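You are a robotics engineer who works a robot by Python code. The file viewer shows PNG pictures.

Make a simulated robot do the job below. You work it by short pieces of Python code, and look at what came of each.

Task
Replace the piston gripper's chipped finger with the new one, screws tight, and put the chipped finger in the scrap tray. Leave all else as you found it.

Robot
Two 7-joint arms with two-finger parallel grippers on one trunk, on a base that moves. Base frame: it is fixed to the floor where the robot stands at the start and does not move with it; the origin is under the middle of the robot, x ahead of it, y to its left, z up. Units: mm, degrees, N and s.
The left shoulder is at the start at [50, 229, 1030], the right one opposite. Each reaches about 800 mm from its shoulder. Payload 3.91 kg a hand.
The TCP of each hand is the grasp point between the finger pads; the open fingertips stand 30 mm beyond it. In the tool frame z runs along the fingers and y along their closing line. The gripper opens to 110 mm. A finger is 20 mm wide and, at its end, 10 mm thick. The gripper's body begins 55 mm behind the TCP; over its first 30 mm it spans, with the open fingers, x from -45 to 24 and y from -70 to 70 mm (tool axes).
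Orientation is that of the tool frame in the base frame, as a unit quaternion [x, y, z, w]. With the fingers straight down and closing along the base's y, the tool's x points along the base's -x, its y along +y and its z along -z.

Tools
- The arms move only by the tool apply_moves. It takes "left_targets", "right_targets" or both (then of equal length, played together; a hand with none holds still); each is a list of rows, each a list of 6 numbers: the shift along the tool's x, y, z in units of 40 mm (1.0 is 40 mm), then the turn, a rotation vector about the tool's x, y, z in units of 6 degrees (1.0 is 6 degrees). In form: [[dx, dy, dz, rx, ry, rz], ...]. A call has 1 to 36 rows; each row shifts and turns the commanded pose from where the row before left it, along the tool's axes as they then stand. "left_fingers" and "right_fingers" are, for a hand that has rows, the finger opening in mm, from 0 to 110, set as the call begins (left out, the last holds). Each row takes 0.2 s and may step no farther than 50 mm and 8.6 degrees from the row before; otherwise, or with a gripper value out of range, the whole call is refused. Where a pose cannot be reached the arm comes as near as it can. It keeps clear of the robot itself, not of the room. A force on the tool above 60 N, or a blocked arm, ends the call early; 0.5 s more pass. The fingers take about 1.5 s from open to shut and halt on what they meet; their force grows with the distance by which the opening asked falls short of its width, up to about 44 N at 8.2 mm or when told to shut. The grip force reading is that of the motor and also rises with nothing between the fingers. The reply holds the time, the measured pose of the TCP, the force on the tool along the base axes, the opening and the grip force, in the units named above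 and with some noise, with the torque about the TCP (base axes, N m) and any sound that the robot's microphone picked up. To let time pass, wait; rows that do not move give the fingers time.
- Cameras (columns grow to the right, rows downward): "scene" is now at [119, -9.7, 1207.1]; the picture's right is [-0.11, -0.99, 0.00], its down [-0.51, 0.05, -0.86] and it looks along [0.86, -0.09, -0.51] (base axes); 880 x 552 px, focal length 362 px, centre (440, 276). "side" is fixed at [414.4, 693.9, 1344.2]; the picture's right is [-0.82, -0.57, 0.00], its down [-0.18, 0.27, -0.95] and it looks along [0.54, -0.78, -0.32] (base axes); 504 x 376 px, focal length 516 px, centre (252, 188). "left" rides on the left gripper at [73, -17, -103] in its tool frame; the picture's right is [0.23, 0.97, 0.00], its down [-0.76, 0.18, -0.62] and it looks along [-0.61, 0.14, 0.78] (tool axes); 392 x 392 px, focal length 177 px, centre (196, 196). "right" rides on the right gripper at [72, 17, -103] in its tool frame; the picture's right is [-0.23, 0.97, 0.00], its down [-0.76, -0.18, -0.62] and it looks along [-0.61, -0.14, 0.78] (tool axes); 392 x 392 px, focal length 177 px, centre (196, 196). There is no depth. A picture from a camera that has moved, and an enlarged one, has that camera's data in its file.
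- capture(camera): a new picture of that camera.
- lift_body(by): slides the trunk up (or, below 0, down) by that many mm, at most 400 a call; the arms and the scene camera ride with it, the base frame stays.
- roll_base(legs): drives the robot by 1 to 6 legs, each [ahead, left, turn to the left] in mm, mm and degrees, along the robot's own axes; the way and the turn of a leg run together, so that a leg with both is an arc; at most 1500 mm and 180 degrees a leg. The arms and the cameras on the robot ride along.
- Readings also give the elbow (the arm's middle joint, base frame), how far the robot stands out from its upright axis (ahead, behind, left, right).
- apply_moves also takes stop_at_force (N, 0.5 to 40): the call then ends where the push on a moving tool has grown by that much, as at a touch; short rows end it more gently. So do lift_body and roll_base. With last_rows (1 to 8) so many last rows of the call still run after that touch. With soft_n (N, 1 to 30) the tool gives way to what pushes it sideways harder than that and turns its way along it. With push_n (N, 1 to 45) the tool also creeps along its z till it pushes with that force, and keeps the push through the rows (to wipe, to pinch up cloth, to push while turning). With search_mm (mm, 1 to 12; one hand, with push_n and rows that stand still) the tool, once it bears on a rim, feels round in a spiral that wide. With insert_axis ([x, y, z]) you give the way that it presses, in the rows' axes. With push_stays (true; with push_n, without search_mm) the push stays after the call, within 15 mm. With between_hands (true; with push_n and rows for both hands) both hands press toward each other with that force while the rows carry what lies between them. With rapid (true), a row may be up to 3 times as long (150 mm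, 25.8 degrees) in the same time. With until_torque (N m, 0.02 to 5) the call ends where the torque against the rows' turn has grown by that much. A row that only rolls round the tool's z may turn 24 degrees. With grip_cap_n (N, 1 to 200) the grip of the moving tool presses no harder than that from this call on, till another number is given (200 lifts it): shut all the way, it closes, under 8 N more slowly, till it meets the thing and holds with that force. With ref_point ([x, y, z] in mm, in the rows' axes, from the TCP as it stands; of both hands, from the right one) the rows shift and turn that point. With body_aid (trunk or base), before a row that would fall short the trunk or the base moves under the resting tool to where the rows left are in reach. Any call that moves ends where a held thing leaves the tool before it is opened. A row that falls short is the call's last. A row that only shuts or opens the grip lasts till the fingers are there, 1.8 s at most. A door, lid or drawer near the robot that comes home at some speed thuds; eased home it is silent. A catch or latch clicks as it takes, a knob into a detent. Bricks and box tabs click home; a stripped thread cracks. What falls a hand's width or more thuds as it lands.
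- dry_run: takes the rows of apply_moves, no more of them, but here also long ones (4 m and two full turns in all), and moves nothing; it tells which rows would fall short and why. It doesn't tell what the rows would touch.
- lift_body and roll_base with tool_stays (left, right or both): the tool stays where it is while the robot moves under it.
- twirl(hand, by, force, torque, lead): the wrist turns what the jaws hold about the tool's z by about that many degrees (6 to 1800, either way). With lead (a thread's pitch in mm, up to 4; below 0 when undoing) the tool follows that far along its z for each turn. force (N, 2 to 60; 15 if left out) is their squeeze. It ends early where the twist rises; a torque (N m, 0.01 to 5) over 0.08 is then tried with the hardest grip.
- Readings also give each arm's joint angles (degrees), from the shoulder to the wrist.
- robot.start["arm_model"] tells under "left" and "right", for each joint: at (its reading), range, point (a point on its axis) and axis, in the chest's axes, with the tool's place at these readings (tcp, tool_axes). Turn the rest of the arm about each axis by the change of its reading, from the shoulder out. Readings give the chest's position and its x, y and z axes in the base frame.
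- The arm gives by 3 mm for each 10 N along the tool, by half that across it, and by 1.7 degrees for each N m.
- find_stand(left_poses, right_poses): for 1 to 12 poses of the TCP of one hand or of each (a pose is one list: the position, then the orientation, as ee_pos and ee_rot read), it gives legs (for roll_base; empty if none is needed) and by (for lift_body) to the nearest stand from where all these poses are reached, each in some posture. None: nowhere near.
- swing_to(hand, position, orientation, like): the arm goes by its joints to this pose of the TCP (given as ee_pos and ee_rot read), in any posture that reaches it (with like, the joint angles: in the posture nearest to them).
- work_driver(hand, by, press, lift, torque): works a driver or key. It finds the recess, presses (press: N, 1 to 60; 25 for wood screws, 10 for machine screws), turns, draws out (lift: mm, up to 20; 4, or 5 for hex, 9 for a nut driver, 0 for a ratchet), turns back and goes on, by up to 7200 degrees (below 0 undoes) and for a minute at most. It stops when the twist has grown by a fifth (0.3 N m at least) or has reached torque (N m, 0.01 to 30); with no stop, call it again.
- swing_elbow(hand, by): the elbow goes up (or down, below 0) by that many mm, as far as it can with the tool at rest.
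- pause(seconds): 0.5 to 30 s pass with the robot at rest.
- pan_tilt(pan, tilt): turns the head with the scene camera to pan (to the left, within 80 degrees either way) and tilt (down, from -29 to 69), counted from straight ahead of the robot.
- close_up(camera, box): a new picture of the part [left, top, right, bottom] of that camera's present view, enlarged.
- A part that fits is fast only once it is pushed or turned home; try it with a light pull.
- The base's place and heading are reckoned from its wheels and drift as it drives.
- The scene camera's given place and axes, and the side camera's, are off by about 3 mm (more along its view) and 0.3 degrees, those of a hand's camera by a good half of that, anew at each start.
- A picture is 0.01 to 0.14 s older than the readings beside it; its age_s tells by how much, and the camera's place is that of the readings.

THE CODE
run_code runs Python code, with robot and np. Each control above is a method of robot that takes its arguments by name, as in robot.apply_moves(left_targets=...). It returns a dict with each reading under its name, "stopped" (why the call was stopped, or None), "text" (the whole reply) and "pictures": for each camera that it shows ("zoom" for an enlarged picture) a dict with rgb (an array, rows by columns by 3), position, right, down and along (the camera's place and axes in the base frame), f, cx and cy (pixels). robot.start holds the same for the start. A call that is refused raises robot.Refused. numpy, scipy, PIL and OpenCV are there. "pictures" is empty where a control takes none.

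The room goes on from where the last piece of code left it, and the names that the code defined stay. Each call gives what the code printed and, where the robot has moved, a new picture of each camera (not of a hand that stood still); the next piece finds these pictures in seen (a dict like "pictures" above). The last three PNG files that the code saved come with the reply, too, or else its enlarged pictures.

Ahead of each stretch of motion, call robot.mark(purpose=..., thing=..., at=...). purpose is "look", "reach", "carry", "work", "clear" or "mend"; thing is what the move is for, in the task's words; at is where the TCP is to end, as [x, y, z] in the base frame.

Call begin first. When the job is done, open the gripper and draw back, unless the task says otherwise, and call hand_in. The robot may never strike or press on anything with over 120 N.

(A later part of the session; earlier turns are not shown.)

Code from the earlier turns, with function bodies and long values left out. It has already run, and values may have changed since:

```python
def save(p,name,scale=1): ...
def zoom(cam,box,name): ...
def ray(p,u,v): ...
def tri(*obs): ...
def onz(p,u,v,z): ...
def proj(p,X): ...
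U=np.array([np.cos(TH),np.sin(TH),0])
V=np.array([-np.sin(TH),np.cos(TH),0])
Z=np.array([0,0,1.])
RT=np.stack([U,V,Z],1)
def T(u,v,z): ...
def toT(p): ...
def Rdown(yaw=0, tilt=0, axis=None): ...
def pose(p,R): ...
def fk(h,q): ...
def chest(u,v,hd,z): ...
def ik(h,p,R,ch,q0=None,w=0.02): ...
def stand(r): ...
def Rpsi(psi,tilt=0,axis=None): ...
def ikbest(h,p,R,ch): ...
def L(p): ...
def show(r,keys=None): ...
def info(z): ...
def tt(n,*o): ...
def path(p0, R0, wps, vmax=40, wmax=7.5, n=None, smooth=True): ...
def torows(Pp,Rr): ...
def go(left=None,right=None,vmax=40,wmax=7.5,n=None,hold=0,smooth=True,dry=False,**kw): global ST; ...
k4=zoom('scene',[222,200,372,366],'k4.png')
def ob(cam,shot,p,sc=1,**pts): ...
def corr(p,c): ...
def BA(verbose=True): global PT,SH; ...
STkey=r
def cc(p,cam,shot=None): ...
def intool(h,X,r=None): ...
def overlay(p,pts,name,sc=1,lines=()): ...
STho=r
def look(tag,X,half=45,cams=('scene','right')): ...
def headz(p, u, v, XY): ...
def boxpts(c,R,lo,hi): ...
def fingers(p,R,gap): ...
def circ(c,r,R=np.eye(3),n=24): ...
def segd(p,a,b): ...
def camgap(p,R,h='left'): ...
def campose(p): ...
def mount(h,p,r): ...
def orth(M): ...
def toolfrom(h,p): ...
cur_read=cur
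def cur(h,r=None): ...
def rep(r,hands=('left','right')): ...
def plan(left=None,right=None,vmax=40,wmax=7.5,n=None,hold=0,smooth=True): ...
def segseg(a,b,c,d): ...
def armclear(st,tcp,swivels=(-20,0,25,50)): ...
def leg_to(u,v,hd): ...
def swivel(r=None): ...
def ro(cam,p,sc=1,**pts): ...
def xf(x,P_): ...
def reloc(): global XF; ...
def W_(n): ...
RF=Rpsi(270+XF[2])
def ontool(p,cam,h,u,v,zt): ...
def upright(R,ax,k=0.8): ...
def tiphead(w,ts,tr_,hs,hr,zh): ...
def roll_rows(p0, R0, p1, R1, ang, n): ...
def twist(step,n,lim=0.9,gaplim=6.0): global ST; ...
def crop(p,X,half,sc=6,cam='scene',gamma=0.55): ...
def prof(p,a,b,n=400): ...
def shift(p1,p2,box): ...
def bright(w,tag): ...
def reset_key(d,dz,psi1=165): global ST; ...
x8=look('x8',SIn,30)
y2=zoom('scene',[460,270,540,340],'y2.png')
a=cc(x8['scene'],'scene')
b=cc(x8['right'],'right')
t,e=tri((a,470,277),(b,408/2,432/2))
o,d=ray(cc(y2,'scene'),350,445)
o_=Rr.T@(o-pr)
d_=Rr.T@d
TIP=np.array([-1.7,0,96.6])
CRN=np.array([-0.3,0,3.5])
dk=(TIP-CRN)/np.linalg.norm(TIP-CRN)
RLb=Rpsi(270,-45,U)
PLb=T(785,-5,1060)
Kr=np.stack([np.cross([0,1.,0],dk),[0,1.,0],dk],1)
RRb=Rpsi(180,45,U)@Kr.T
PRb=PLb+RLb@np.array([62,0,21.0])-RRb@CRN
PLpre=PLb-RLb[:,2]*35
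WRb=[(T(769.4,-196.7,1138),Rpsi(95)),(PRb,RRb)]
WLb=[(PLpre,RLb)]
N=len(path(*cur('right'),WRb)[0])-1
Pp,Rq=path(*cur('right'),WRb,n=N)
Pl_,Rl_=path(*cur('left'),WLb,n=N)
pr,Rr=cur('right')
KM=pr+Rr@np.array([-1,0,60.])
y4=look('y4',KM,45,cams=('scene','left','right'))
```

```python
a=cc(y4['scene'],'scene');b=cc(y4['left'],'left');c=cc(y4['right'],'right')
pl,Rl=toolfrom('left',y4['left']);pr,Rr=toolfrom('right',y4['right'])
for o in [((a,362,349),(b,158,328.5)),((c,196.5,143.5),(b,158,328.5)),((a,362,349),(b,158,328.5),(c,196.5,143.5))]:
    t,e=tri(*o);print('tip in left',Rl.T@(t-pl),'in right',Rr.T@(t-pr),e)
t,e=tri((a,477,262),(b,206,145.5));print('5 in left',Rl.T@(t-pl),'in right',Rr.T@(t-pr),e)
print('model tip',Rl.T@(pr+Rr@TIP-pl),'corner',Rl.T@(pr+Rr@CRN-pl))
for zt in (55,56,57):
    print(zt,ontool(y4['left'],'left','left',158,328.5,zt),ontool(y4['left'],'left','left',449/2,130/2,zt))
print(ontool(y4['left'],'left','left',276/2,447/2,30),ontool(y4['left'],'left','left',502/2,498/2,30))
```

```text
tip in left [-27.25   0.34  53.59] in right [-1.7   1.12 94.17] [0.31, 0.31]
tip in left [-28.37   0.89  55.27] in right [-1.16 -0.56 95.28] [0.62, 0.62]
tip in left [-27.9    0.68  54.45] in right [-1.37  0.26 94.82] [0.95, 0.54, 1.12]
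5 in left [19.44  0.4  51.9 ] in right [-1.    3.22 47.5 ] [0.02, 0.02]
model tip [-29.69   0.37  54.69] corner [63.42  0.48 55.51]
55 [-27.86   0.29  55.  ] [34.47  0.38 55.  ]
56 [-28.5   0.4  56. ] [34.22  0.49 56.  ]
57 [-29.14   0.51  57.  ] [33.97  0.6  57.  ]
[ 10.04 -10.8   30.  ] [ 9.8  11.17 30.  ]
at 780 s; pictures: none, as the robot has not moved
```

```python
robot.mark(purpose='reach',thing='hex key in the right hand',at=L(pl+Rl@np.array([1.5,0.3,34])))
w=np.array([0.2,0.35,0.3,0.15]);dv=np.array([1.5,0.3,34])
r=robot.apply_moves(left_targets=[list(dv*k/40)+[0,0,0] for k in w]);ST=r;rep(r,['left','right'])
r=robot.apply_moves(left_targets=[[0]*6],left_fingers=0,grip_cap_n=20);ST=r;rep(r,['left','right'])
y5=look('y5',KM,45,cams=('scene','left','right'));bright(y5,'y5')
```

```text
left T [ 784.01   -6.1  1060.06] lean [ -0.12 -40.44] psi 270.1 F [ 0.  -0.9  0. ] M [0.0, -0.04, 0.01] gap 20.0 gf 0.1
   q [82.5, 64.3, -94.6, 112.5, -60.2, 50.7, -57.8] elbow [ 575.  336. 1247.]
right T [ 783.76  -66.55 1092.65] lean [-0.73 40.81] psi 180.6 F [-0.3  0.5  0.4] M [0.0, 0.03, 0.0] gap 4.2 gf 44.1
   q [71.2, 21.8, -75.9, 103.6, -94.9, 56.3, -104.2] elbow [ 710. -486. 1174.]
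stopped: None | clock 780.8 | chest [ 376.9 -164.7 1268.8]
  > stops so far: 2
left T [ 784.07   -5.91 1060.05] lean [ -0.12 -40.44] psi 270.1 F [-0.3 -0.1  0.9] M [-0.01, 0.02, 0.0] gap 4.5 gf 44.3
   q [82.4, 64.3, -94.6, 112.5, -60.2, 50.7, -57.8] elbow [ 575.  336. 1247.]
right T [ 783.7   -66.61 1092.65] lean [-0.75 40.81] psi 180.6 F [-0.   0.3 -0.3] M [0.01, 0.0, 0.04] gap 4.2 gf 43.7
   q [71.2, 21.8, -75.9, 103.6, -94.9, 56.3, -104.2] elbow [ 710. -486. 1174.]
stopped: None | clock 782.1 | chest [ 376.9 -164.6 1268.8]
  > stops so far: 2
at 782 s; pictures: scene, left, side, y5_scene.png, y5_left.png, y5_right.png
```

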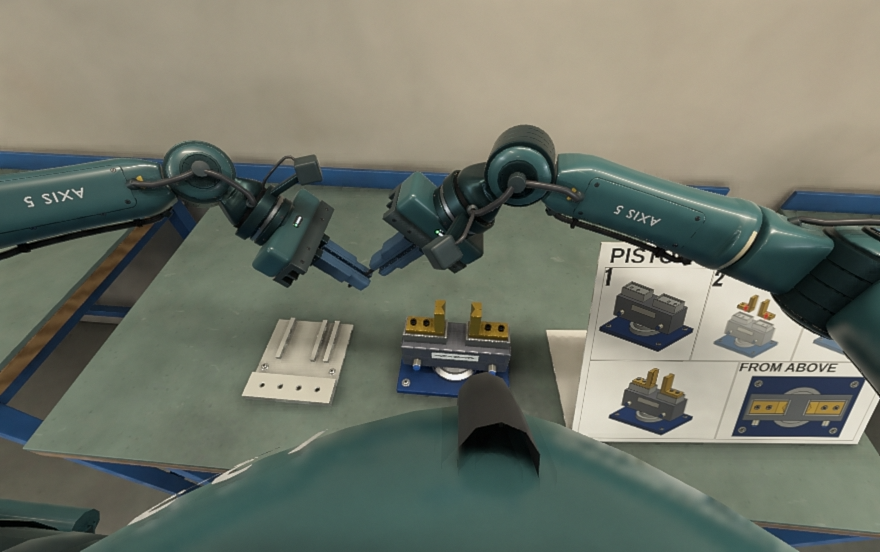

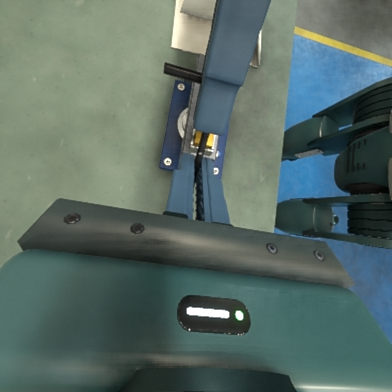

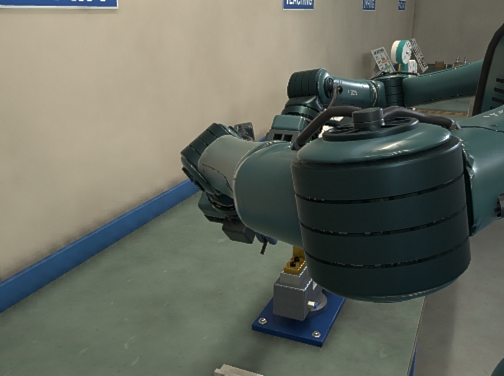

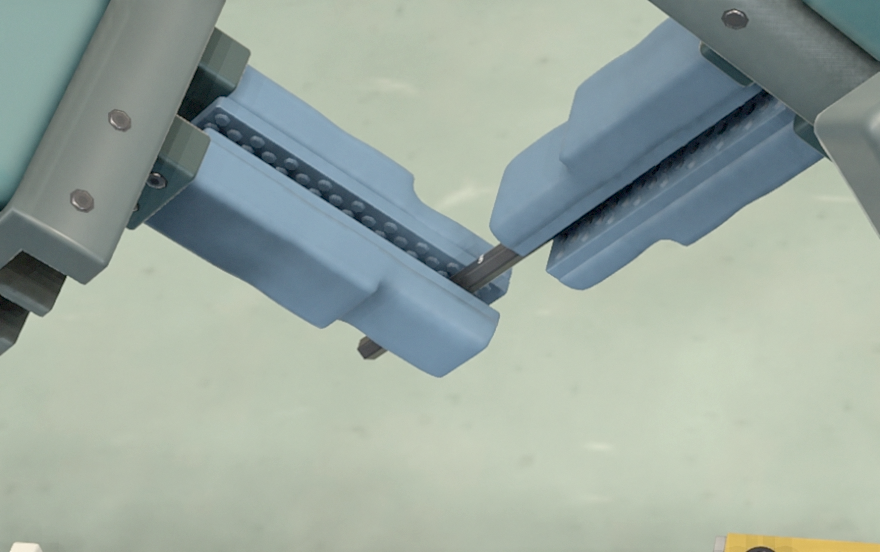

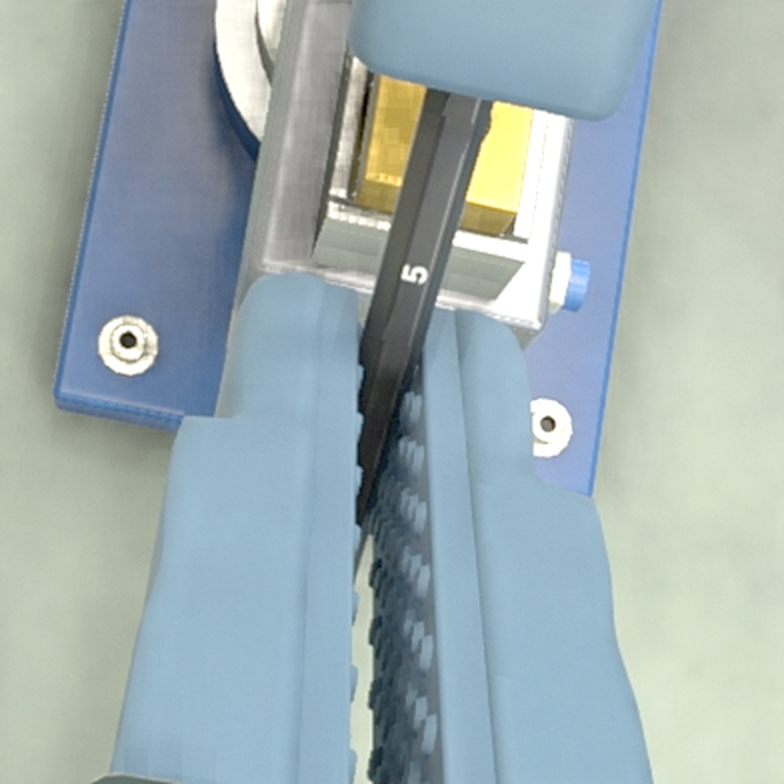

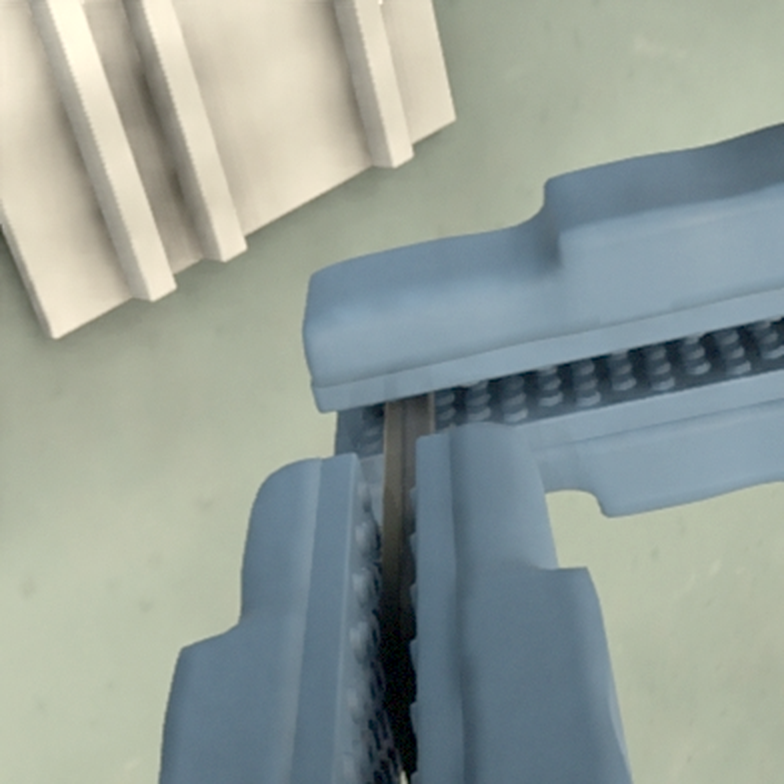

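```python
pk0,Rk0=cur_read('left',STkey)
PK=xf(XF,pk0);RK=RF;print(toT(PK))
pl,Rl=cur('left');pr,Rr=cur('right')
print('tip in left',Rl.T@(pr+Rr@TIP-pl),'corner',Rl.T@(pr+Rr@CRN-pl))
WL2=[(PK+Z*25,RK)];WR2=[(pr-Rr[:,2]*50,Rr),(T(765,-190,1185),Rpsi(180,15,U))]
d1_=go(left=WL2+[(PK-Z*2,RK)],right=WR2,dry=True)
if 'every row is in reach' in d1_['text']:
    robot.mark(purpose='clear',thing='right hand off the hex key',at=L(T(765,-190,1185)))
    r=robot.apply_moves(right_targets=[[0]*6],right_fingers=30);ST=r;rep(r,['left','right'])
    y6=look('y6',KM,60,cams=('scene','left'));bright(y6,'y6')
```

```text
[773.62 127.87 887.4 ]
tip in left [-30.6   -0.15  19.22] corner [62.5   0.18 19.73]
9 rows: every row is in reach
left T [ 784.13   -5.99 1059.95] lean [ -0.12 -40.43] psi 270.1 F [1.  0.1 0.1] M [0.0, -0.02, -0.04] gap 4.7 gf 23.4
   q [82.4, 64.3, -94.6, 112.5, -60.2, 50.7, -57.8] elbow [ 575.  336. 1247.]
right T [ 783.68  -66.6  1092.74] lean [-0.76 40.81] psi 180.6 F [0.1 1.3 0.5] M [-0.01, 0.01, 0.0] gap 30.7 gf 0.1
   q [71.2, 21.8, -75.9, 103.6, -94.9, 56.3, -104.2] elbow [ 710. -486. 1174.]
stopped: None | clock 782.9 | chest [ 376.9 -164.6 1268.8]
  > stops so far: 2
at 783 s; pictures: scene, right, side, y6_scene.png, y6_left.png
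```

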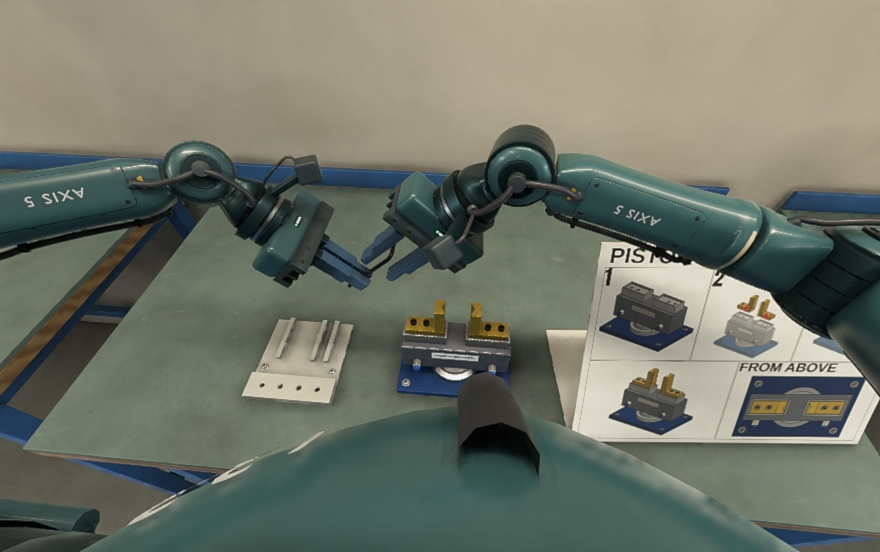

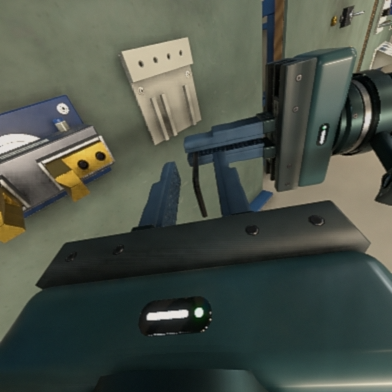

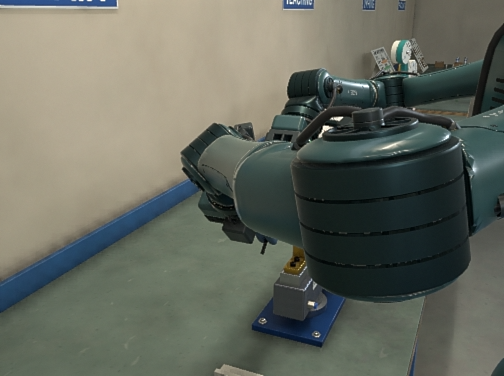

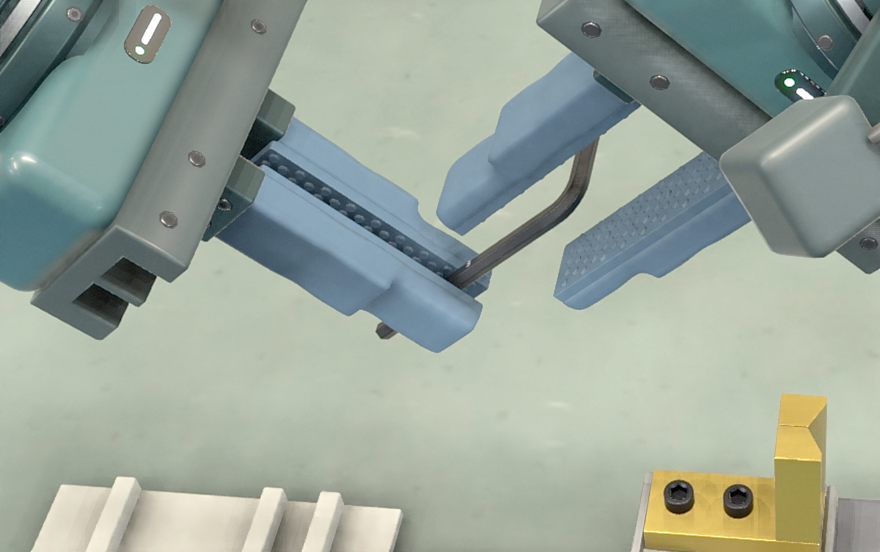

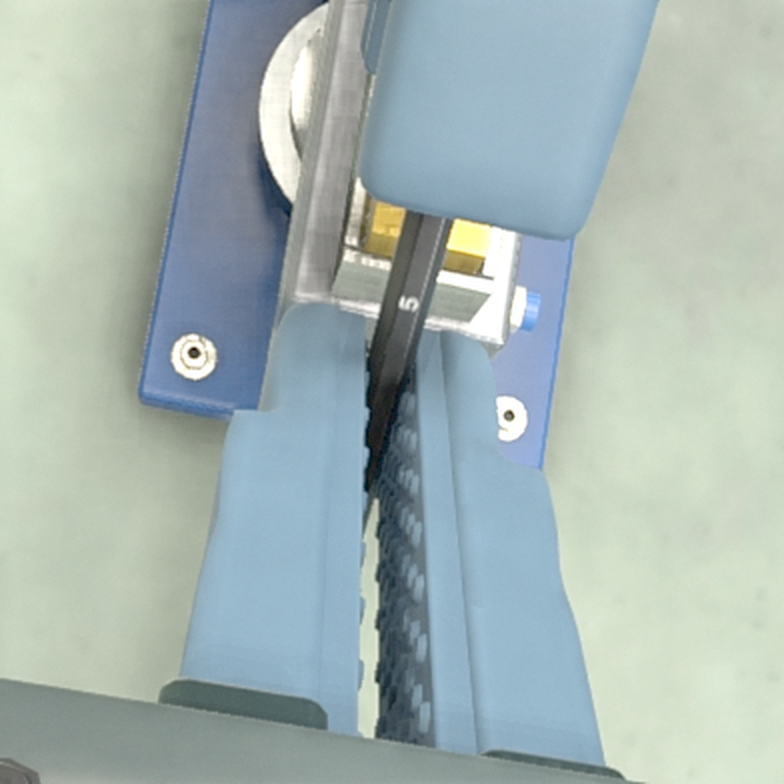

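```python
robot.mark(purpose='carry',thing='hex key back to its rack',at=L(PK))
pl,Rl=cur('left');pr,Rr=cur('right')
WL2=[(pl-Rl[:,0]*30,Rl),(PK+Z*70-V*10,Rpsi(270+XF[2],-8,U)),(PK+Z*20,RK)];WR2=[(pr-Rr[:,2]*50,Rr),(T(765,-190,1185),Rpsi(180,15,U))]
r=go(left=WL2,right=WR2,vmax=32,wmax=6.5)
y7=look('y7',PK+T(0,-20,-15),70,cams=('scene','left'));bright(y7,'y7')
y7s=zoom('side',[180,300,290,376],'y7_side.png')
```

```text
left T [772.97 128.91 907.12] lean [ 0.25 -0.24] psi 270.5 F [ 0.2 -0.4 -0.2] M [-0.03, -0.01, 0.0] gap 4.7 gf 23.5
   q [79.0, 60.1, -109.5, 107.3, -105.3, 64.1, -38.3] elbow [ 589.  325. 1234.]
right T [ 765.03 -191.23 1185.29] lean [-0.04 14.83] psi 180.1 F [ 0.7  0.5 -0.4] M [0.01, -0.01, -0.01] gap 30.7 gf 0.0
   q [92.4, 28.7, -74.4, 109.7, -80.1, 90.2, -97.1] elbow [ 709. -521. 1288.]
stopped: None | clock 785.5 | chest [ 376.8 -164.2 1271.7]
  > stops so far: 2
at 786 s; pictures: scene, right, left, side, y7_scene.png, y7_left.png, y7_side.png
```

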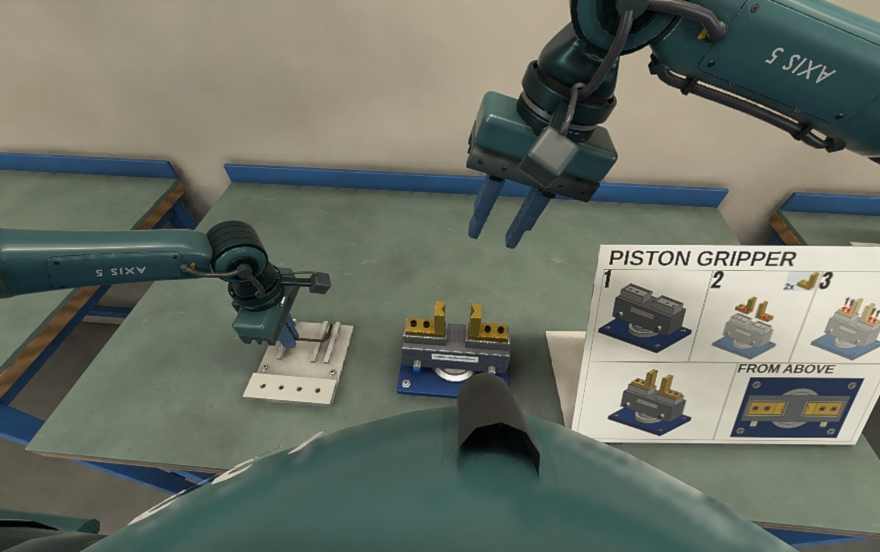

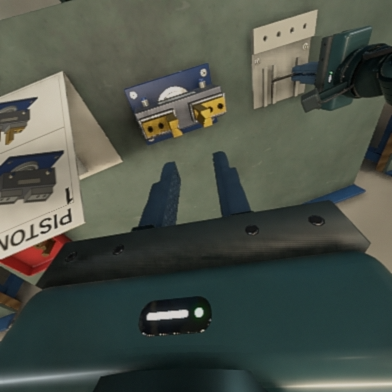

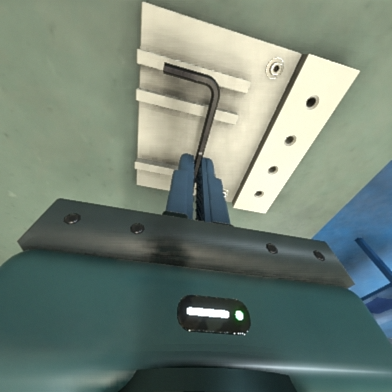

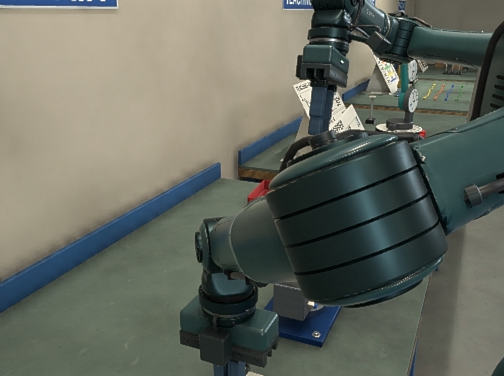

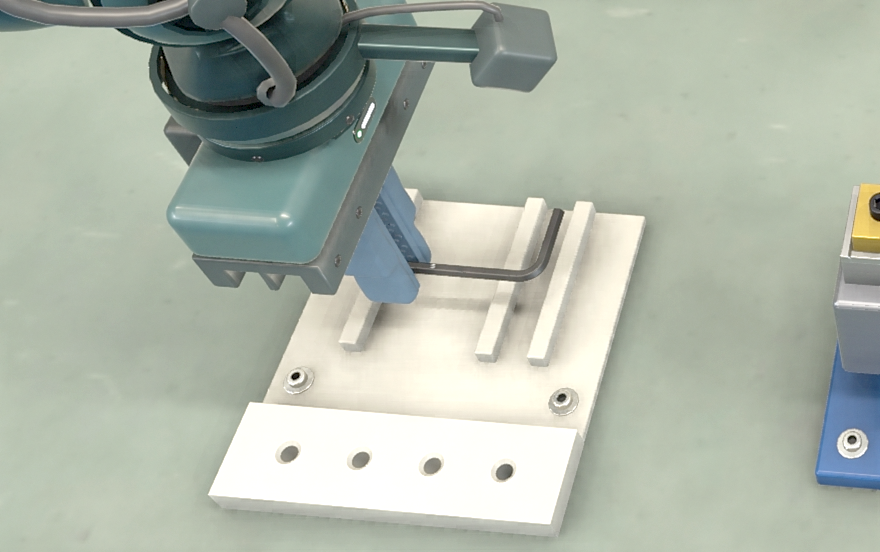

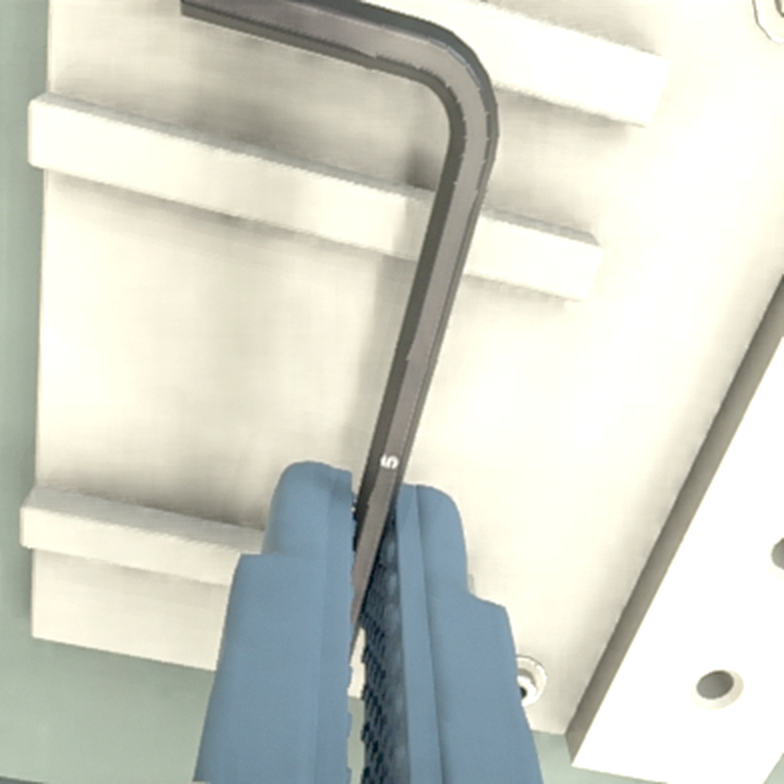

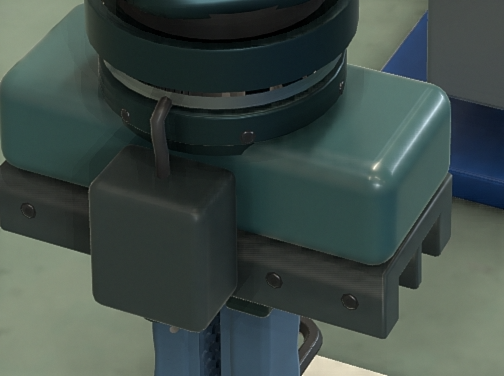

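```python
y8=zoom('left',[130,35,270,175],'y8.png');save(y8,'y8.png',2)
y9=zoom('scene',[280,310,360,370],'y9.png')
for n in ('k4','k5','k6','k7','k8','k9'):
    p=globals()[n]
    print(n,type(p),(p['rgb'].shape,toT(p['position']),p['f']) if isinstance(p,dict) and 'rgb' in p else '')
save(k4,'k4o.png',2 if k4['rgb'].shape[0]==392 else 1)
```

```text
k4 <class 'dict'> ((552, 880, 3), array([ 474.66, -122.93, 1275.2 ]), 1204.4)
k5 <class 'dict'> ((392, 392, 3), array([ 789.4 ,   50.81, 1022.1 ]), 346.6)
k6 <class 'dict'> ((392, 392, 3), array([ 789.4 ,   50.81, 1022.1 ]), 495.1)
k7 <class 'dict'> ((392, 392, 3), array([ 789.4 ,   50.81, 1022.1 ]), 462.1)
k8 <class 'dict'> ((392, 392, 3), array([ 789.4 ,   50.81, 1022.1 ]), 770.2)
k9 <class 'dict'> ((392, 392, 3), array([791.17,  53.62, 991.5 ]), 385.1)
at 786 s; pictures: y8.png, y9.png, k4o.png
```

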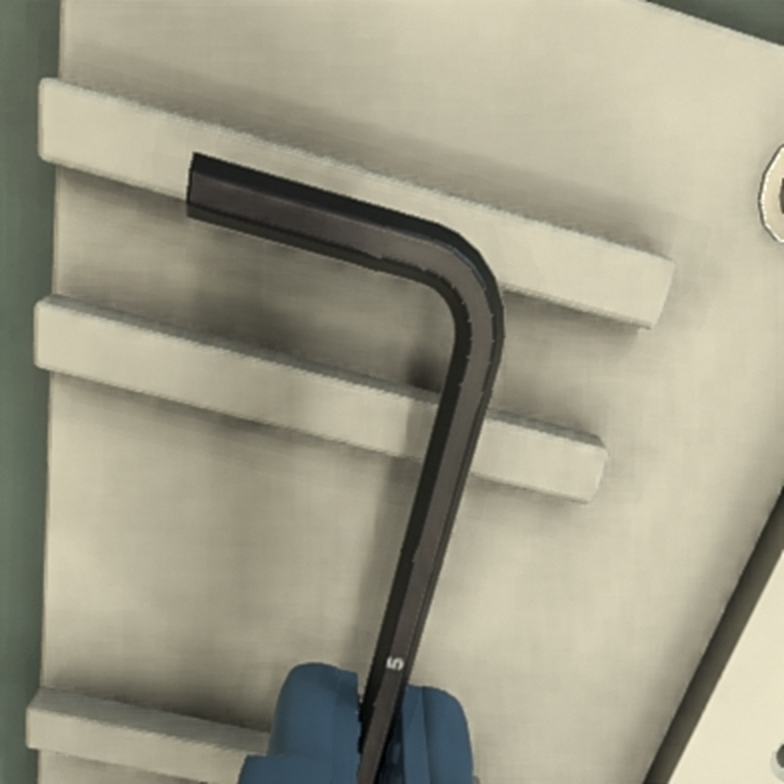

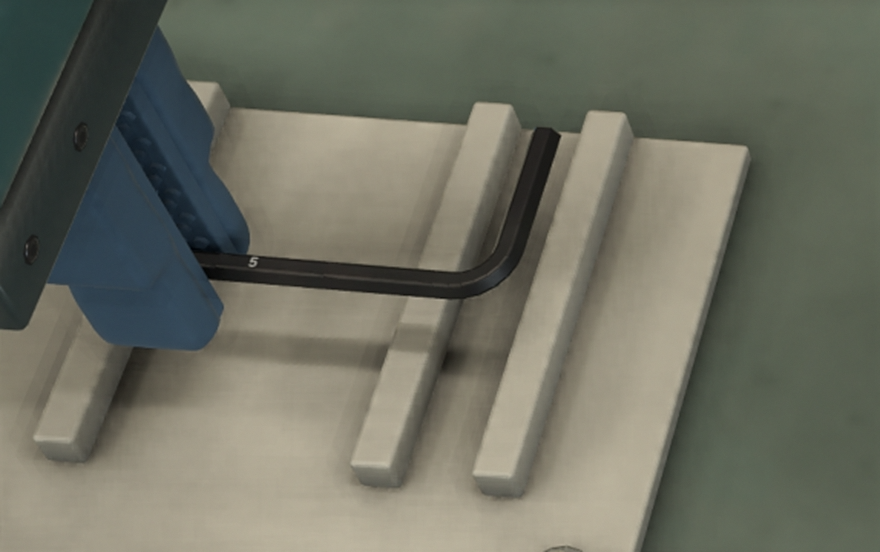

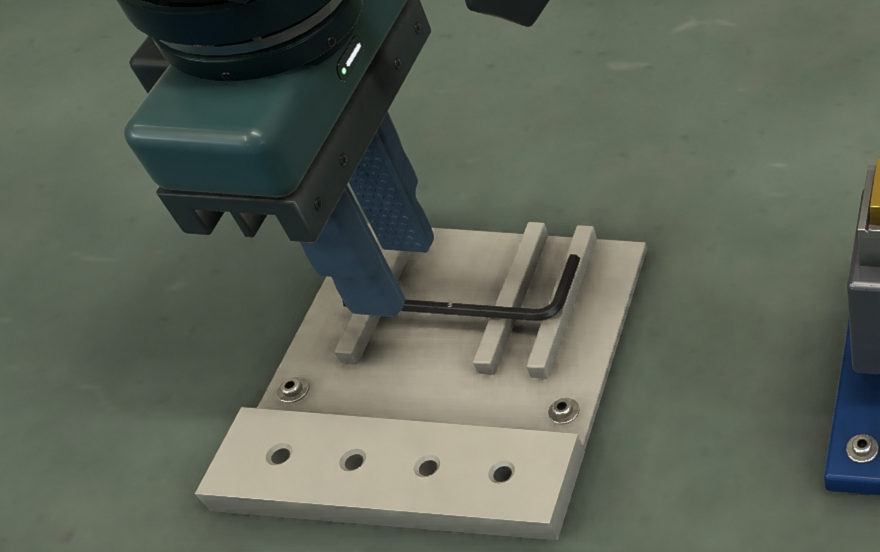

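```python
a=cc(y9,'scene');b=cc(y8,'left');pl,Rl=toolfrom('left',y8)
M={}
for n,s_,l_ in [('end',(547,137),(191,186)),('r3 far -v',(625,113),(41,80)),('r3 far +v',(588,111),(39,158)),('r3 near -v',(519,478),(673,262)),('r3 near +v',(473,476),(651,328)),('five',(253,262),(394,663)),('r2 near -v',(399,468),(607,452)),('r2 near +v',(351,465),(588,502))]:
    t,e=tri((a,*s_),(b,l_[0]/2,l_[1]/2));M[n]=t;print(n,toT(t),e,'in tool',Rl.T@(t-pl))
print(toT(pl))
for zt in (20,21,22): print([ontool(y8,'left','left',u/2,v/2,zt).round(1) for u,v in ((191,186),(400,238),(472,370),(420,570))])
# how it lay at first
a0=cc(k4,'scene')
for n,s_ in [('end',(573,259)),('five',(450,305)),('r3 far -v',(595,227)),('r3 far +v',(576,226)),('r3 near -v',(547,369)),('r3 near +v',(527,368))]:
    print('first',n,toT(onz(a0,*s_,{'end':864,'five':866.4}.get(n,861.5))))
```

```text
end [806.38  66.24 884.46] [0.02, 0.02] in tool [ 62.84 -32.82  23.07]
r3 far -v [827.88  62.32 860.38] [0.05, 0.05] in tool [ 66.82 -54.18  47.25]
r3 far +v [827.91  69.9  860.01] [0.01, 0.01] in tool [ 59.24 -54.27  47.59]
r3 near -v [748.52  60.94 859.54] [0.66, 0.66] in tool [67.57 25.2  47.76]
r3 near +v [748.11  68.92 859.89] [0.2, 0.2] in tool [59.59 25.55 47.37]
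five [773.04 111.03 887.56] [0.17, 0.17] in tool [17.8   0.15 19.63]
r2 near -v [748.21  83.92 859.99] [1.12, 1.12] in tool [44.59 25.32 47.21]
r2 near +v [748.01  91.9  860.2 ] [0.21, 0.21] in tool [36.61 25.46 46.96]
[772.97 128.91 907.12]
[array([ 63.1, -32.4,  20. ]), array([ 63.7, -10.8,  20. ]), array([53.6,  0.1, 20. ]), array([30.4,  0.3, 20. ])]
[array([ 63. , -32.5,  21. ]), array([ 63.6, -10.7,  21. ]), array([53.4,  0.2, 21. ]), array([30.1,  0.5, 21. ])]
[array([ 62.9, -32.7,  22. ]), array([ 63.5, -10.7,  22. ]), array([53.3,  0.4, 22. ]), array([29.7,  0.6, 22. ])]
first end [805.31  62.81 864.  ]
first five [773.26 107.45 866.4 ]
first r3 far -v [827.08  59.1  861.5 ]
first r3 far +v [826.9   67.98 861.5 ]
first r3 near -v [747.54  58.32 861.5 ]
first r3 near +v [747.29  66.8  861.5 ]
at 786 s; pictures: none, as the robot has not moved
```

```python
pl,Rl=cur('left')
steps=[5,5,5,3,2,1.5,1.5,1,1]
rows=[list(Rl.T@(-Z*s)/40)+[0,0,0] for s in steps]
r=robot.apply_moves(left_targets=rows,stop_at_force=2.5);ST=r;rep(r,['left'])
y10=zoom('left',[130,35,270,175],'y10.png');save(y10,'y10.png',2)
y11=zoom('scene',[280,315,360,375],'y11.png')
```

```text
left T [774.21 128.39 886.93] lean [ 0.2  -0.32] psi 270.5 F [-0.7  0.6  0.6] M [0.03, -0.01, -0.02] gap 4.7 gf 23.1
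   q [78.1, 58.4, -112.1, 104.9, -106.1, 60.7, -38.0] elbow [ 595.  317. 1228.]
stopped: stopped in row 9 (left hand): the force on the tool changed by as much as was asked; the commanded pose now lies on the row's line, as far along as the tool got | clock 787.8 | chest [ 376.4 -164.5 1270.1]
  > stops so far: 2
  > stopped in row 9 (left hand): the force on the tool changed by as much as was asked; the commanded pose now lies on the row's line, as far along as the tool got
at 788 s; pictures: scene, left, side, y10.png, y11.png
```

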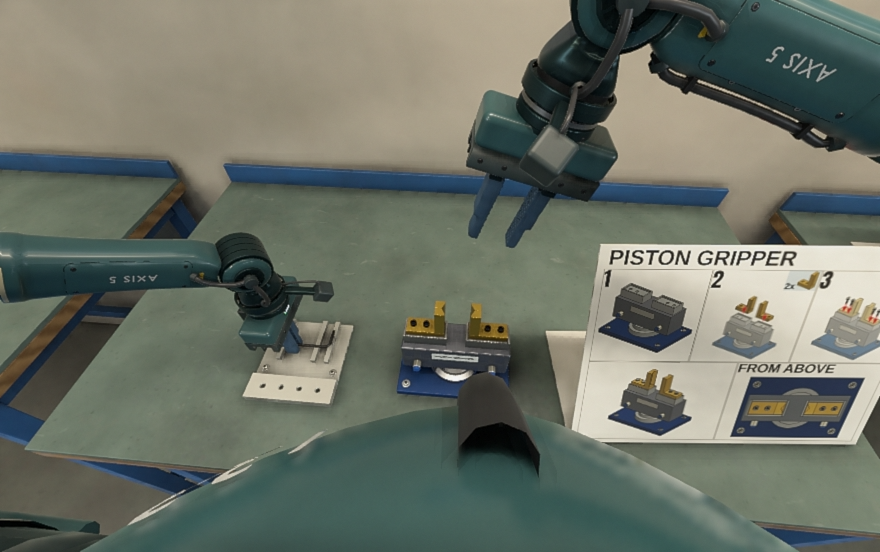

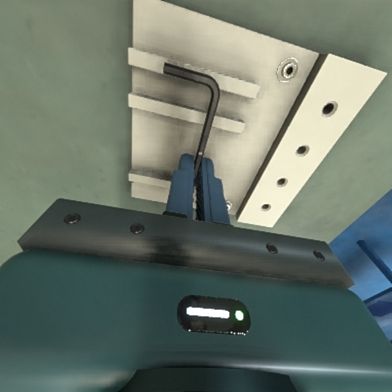

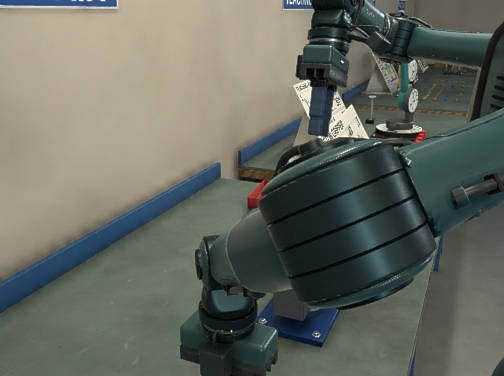

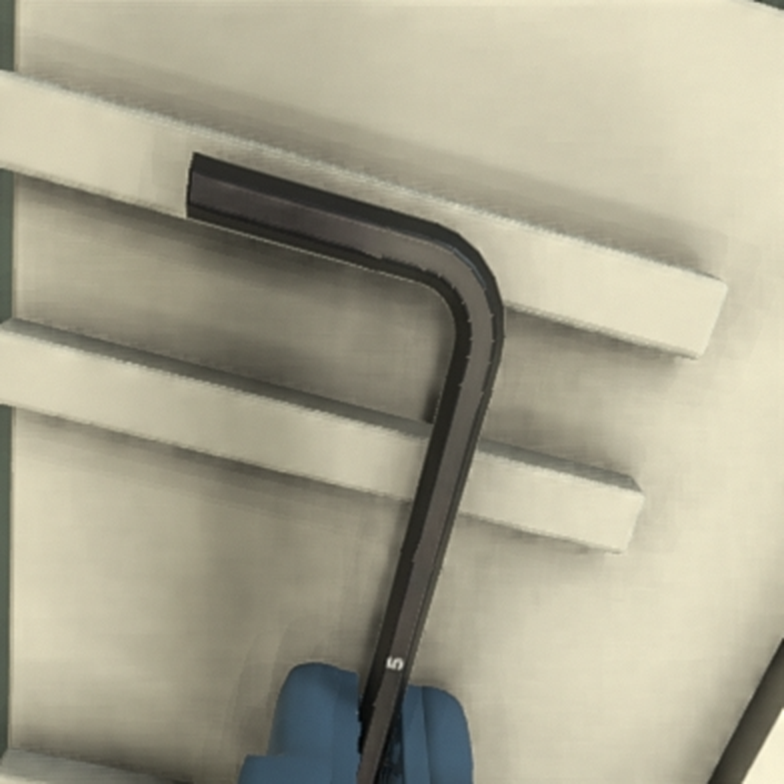

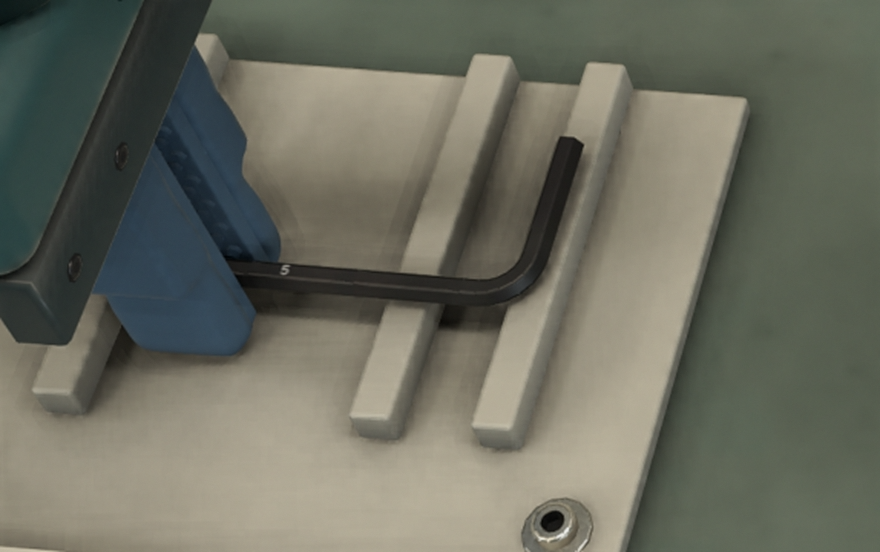

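```python
a=cc(y11,'scene');b=cc(y10,'left');pl,Rl=toolfrom('left',y10)
for n,s_,l_ in [('end',(570,147),(191,186)),('r3 near -v',(518,431),(726,286)),('r3 near +v',(472,428),(698,358)),('five',(285,270),(394,663)),('r2 near -v',(398,420),(644,494)),('r2 near +v',(350,417),(622,551))]:
    t,e=tri((a,*s_),(b,l_[0]/2,l_[1]/2));print(n,toT(t),e,'in tool',Rl.T@(t-pl))
```

```text
end [807.54  66.38 862.28] [0.61, 0.61] in tool [ 62.15 -32.72  25.12]
r3 near -v [748.37  60.58 859.63] [0.37, 0.37] in tool [67.45 26.5  27.59]
r3 near +v [748.14  68.5  859.97] [0.19, 0.19] in tool [59.53 26.66 27.2 ]
five [773.97 111.56 865.31] [0.05, 0.05] in tool [16.71  0.46 21.71]
r2 near -v [748.34  83.5  859.88] [0.67, 0.67] in tool [44.53 26.33 27.21]
r2 near +v [748.05  91.61 860.11] [0.08, 0.08] in tool [36.42 26.55 26.94]
at 788 s; pictures: none, as the robot has not moved
```

```python
robot.mark(purpose='clear',thing='left hand off the hex key',at=L(T(750,160,1090)))
r=robot.apply_moves(left_targets=[[0]*6],left_fingers=26);ST=r;rep(r,['left'])
pl,Rl=cur('left')
r=go(left=[(pl+Z*60,Rl),(T(745,170,1090),Rl)],vmax=35,left_fingers=40)
y12=zoom('scene',[240,305,370,410],'y12.png')
y13=zoom('scene',[390,290,520,400],'y13.png')
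y14=zoom('side',[225,165,365,290],'y14.png')
```

```text
left T [774.21 128.39 886.93] lean [ 0.2  -0.32] psi 270.5 F [-0.4 -0.  -0.2] M [0.01, -0.01, 0.01] gap 25.9 gf 0.1
   q [78.1, 58.4, -112.1, 104.9, -106.1, 60.7, -38.0] elbow [ 595.  317. 1228.]
stopped: None | clock 788.6 | chest [ 376.5 -164.6 1270.2]
  > stops so far: 2
left T [ 743.5   168.5  1089.14] lean [ 0.33 -0.21] psi 270.5 F [-0.1  0.6 -0.6] M [0.02, 0.0, -0.03] gap 39.8 gf 0.1
   q [98.0, 76.7, -97.3, 121.0, -88.2, 89.2, -45.8] elbow [ 513.  365. 1281.]
stopped: None | clock 790.7 | chest [ 376.5 -164.5 1270.2]
  > stops so far: 2
at 791 s; pictures: scene, left, side, y12.png, y13.png, y14.png
```

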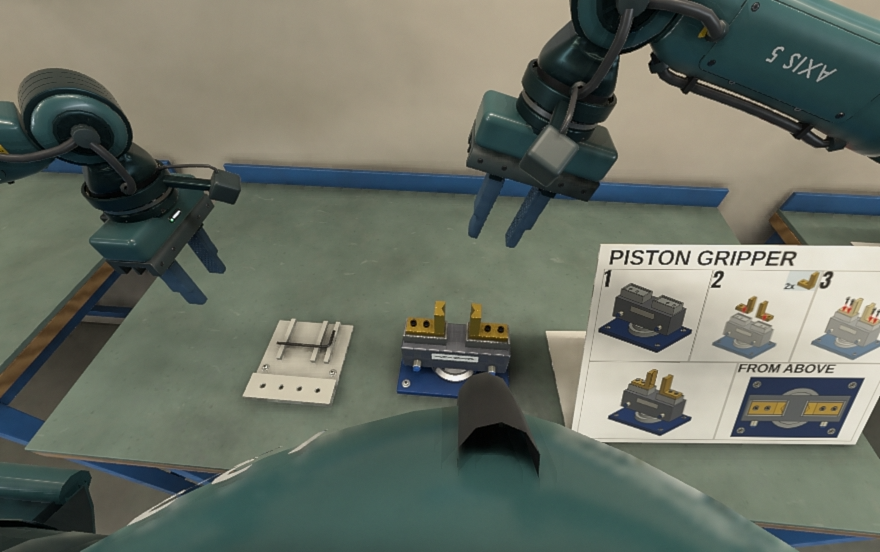

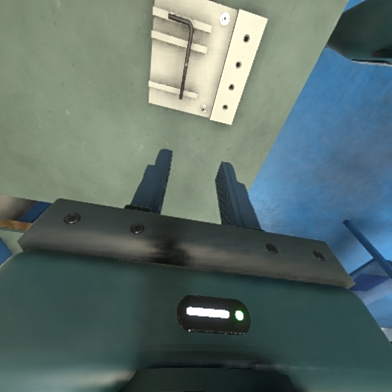

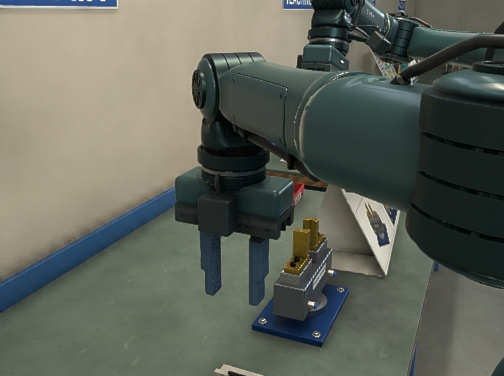

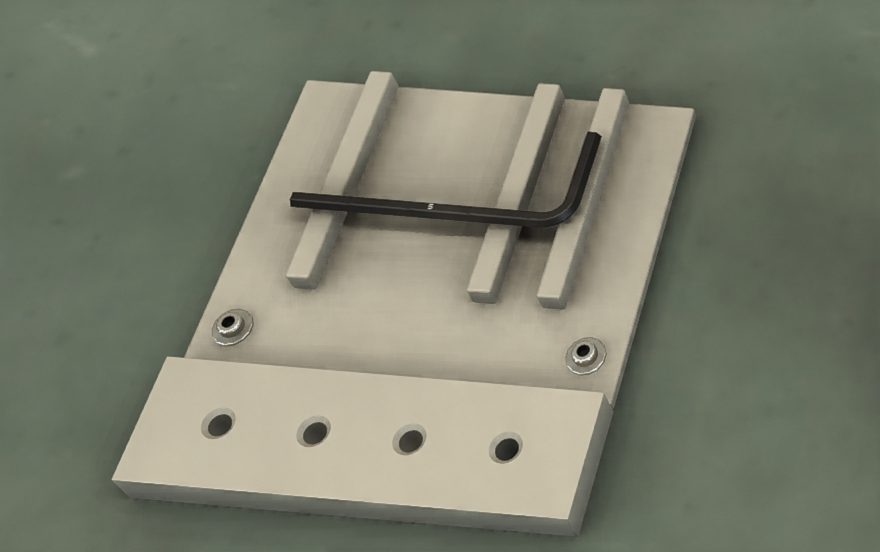

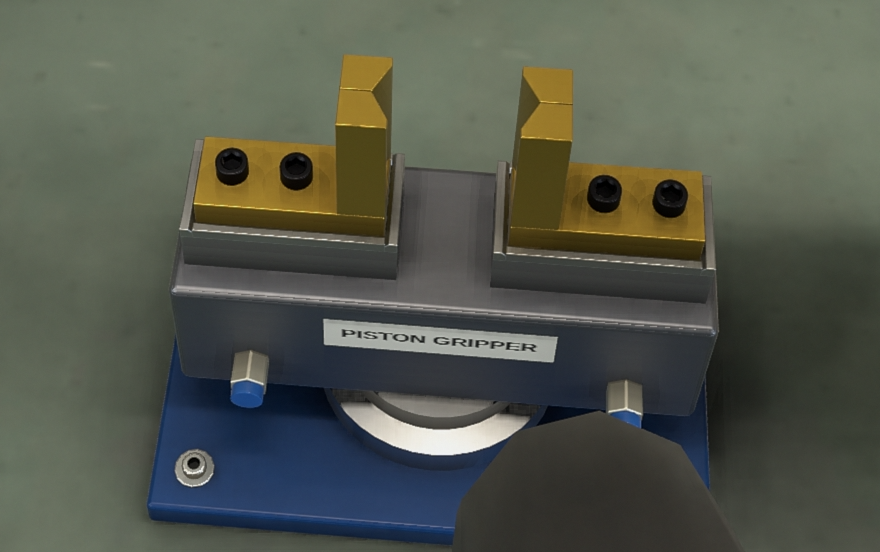

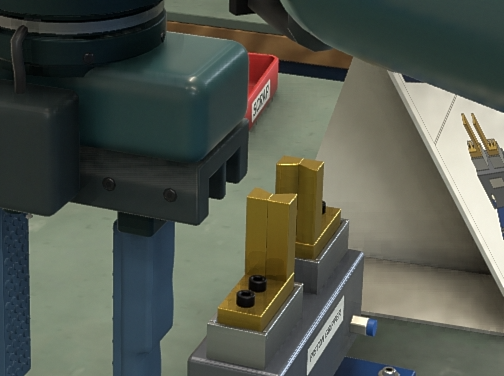

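```python
save(robot.start['pictures']['side'],'start_side.png')
y15=zoom('right',[0,215,90,305],'y15.png');save(y15,'y15.png',2)
y16=zoom('left',[120,0,300,180],'y16_tmp.png')
save(robot.start['pictures']['scene'],'start_scene.png')
import os;os.remove('y16_tmp.png')
```

```text
at 791 s; pictures: start_side.png, y15.png, start_scene.png
```

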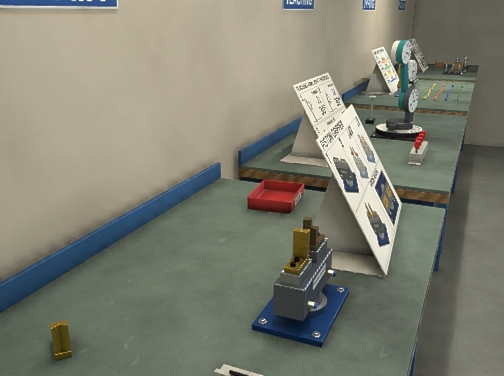

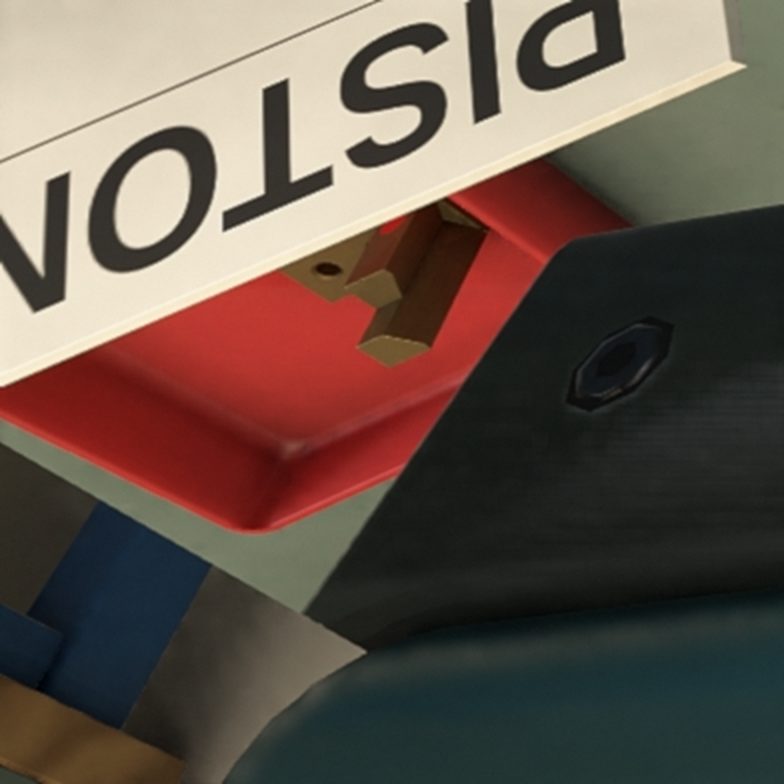

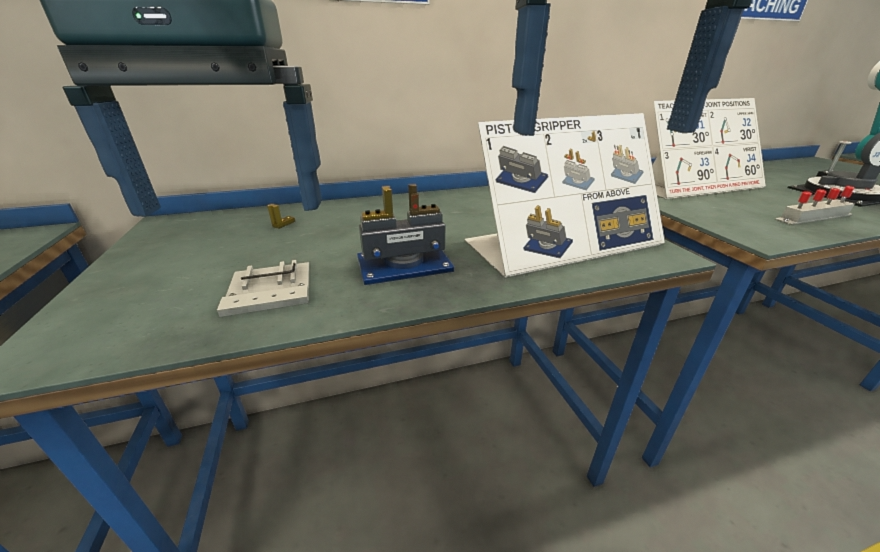

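Request:
hand_in()

```text
Handed in.
```

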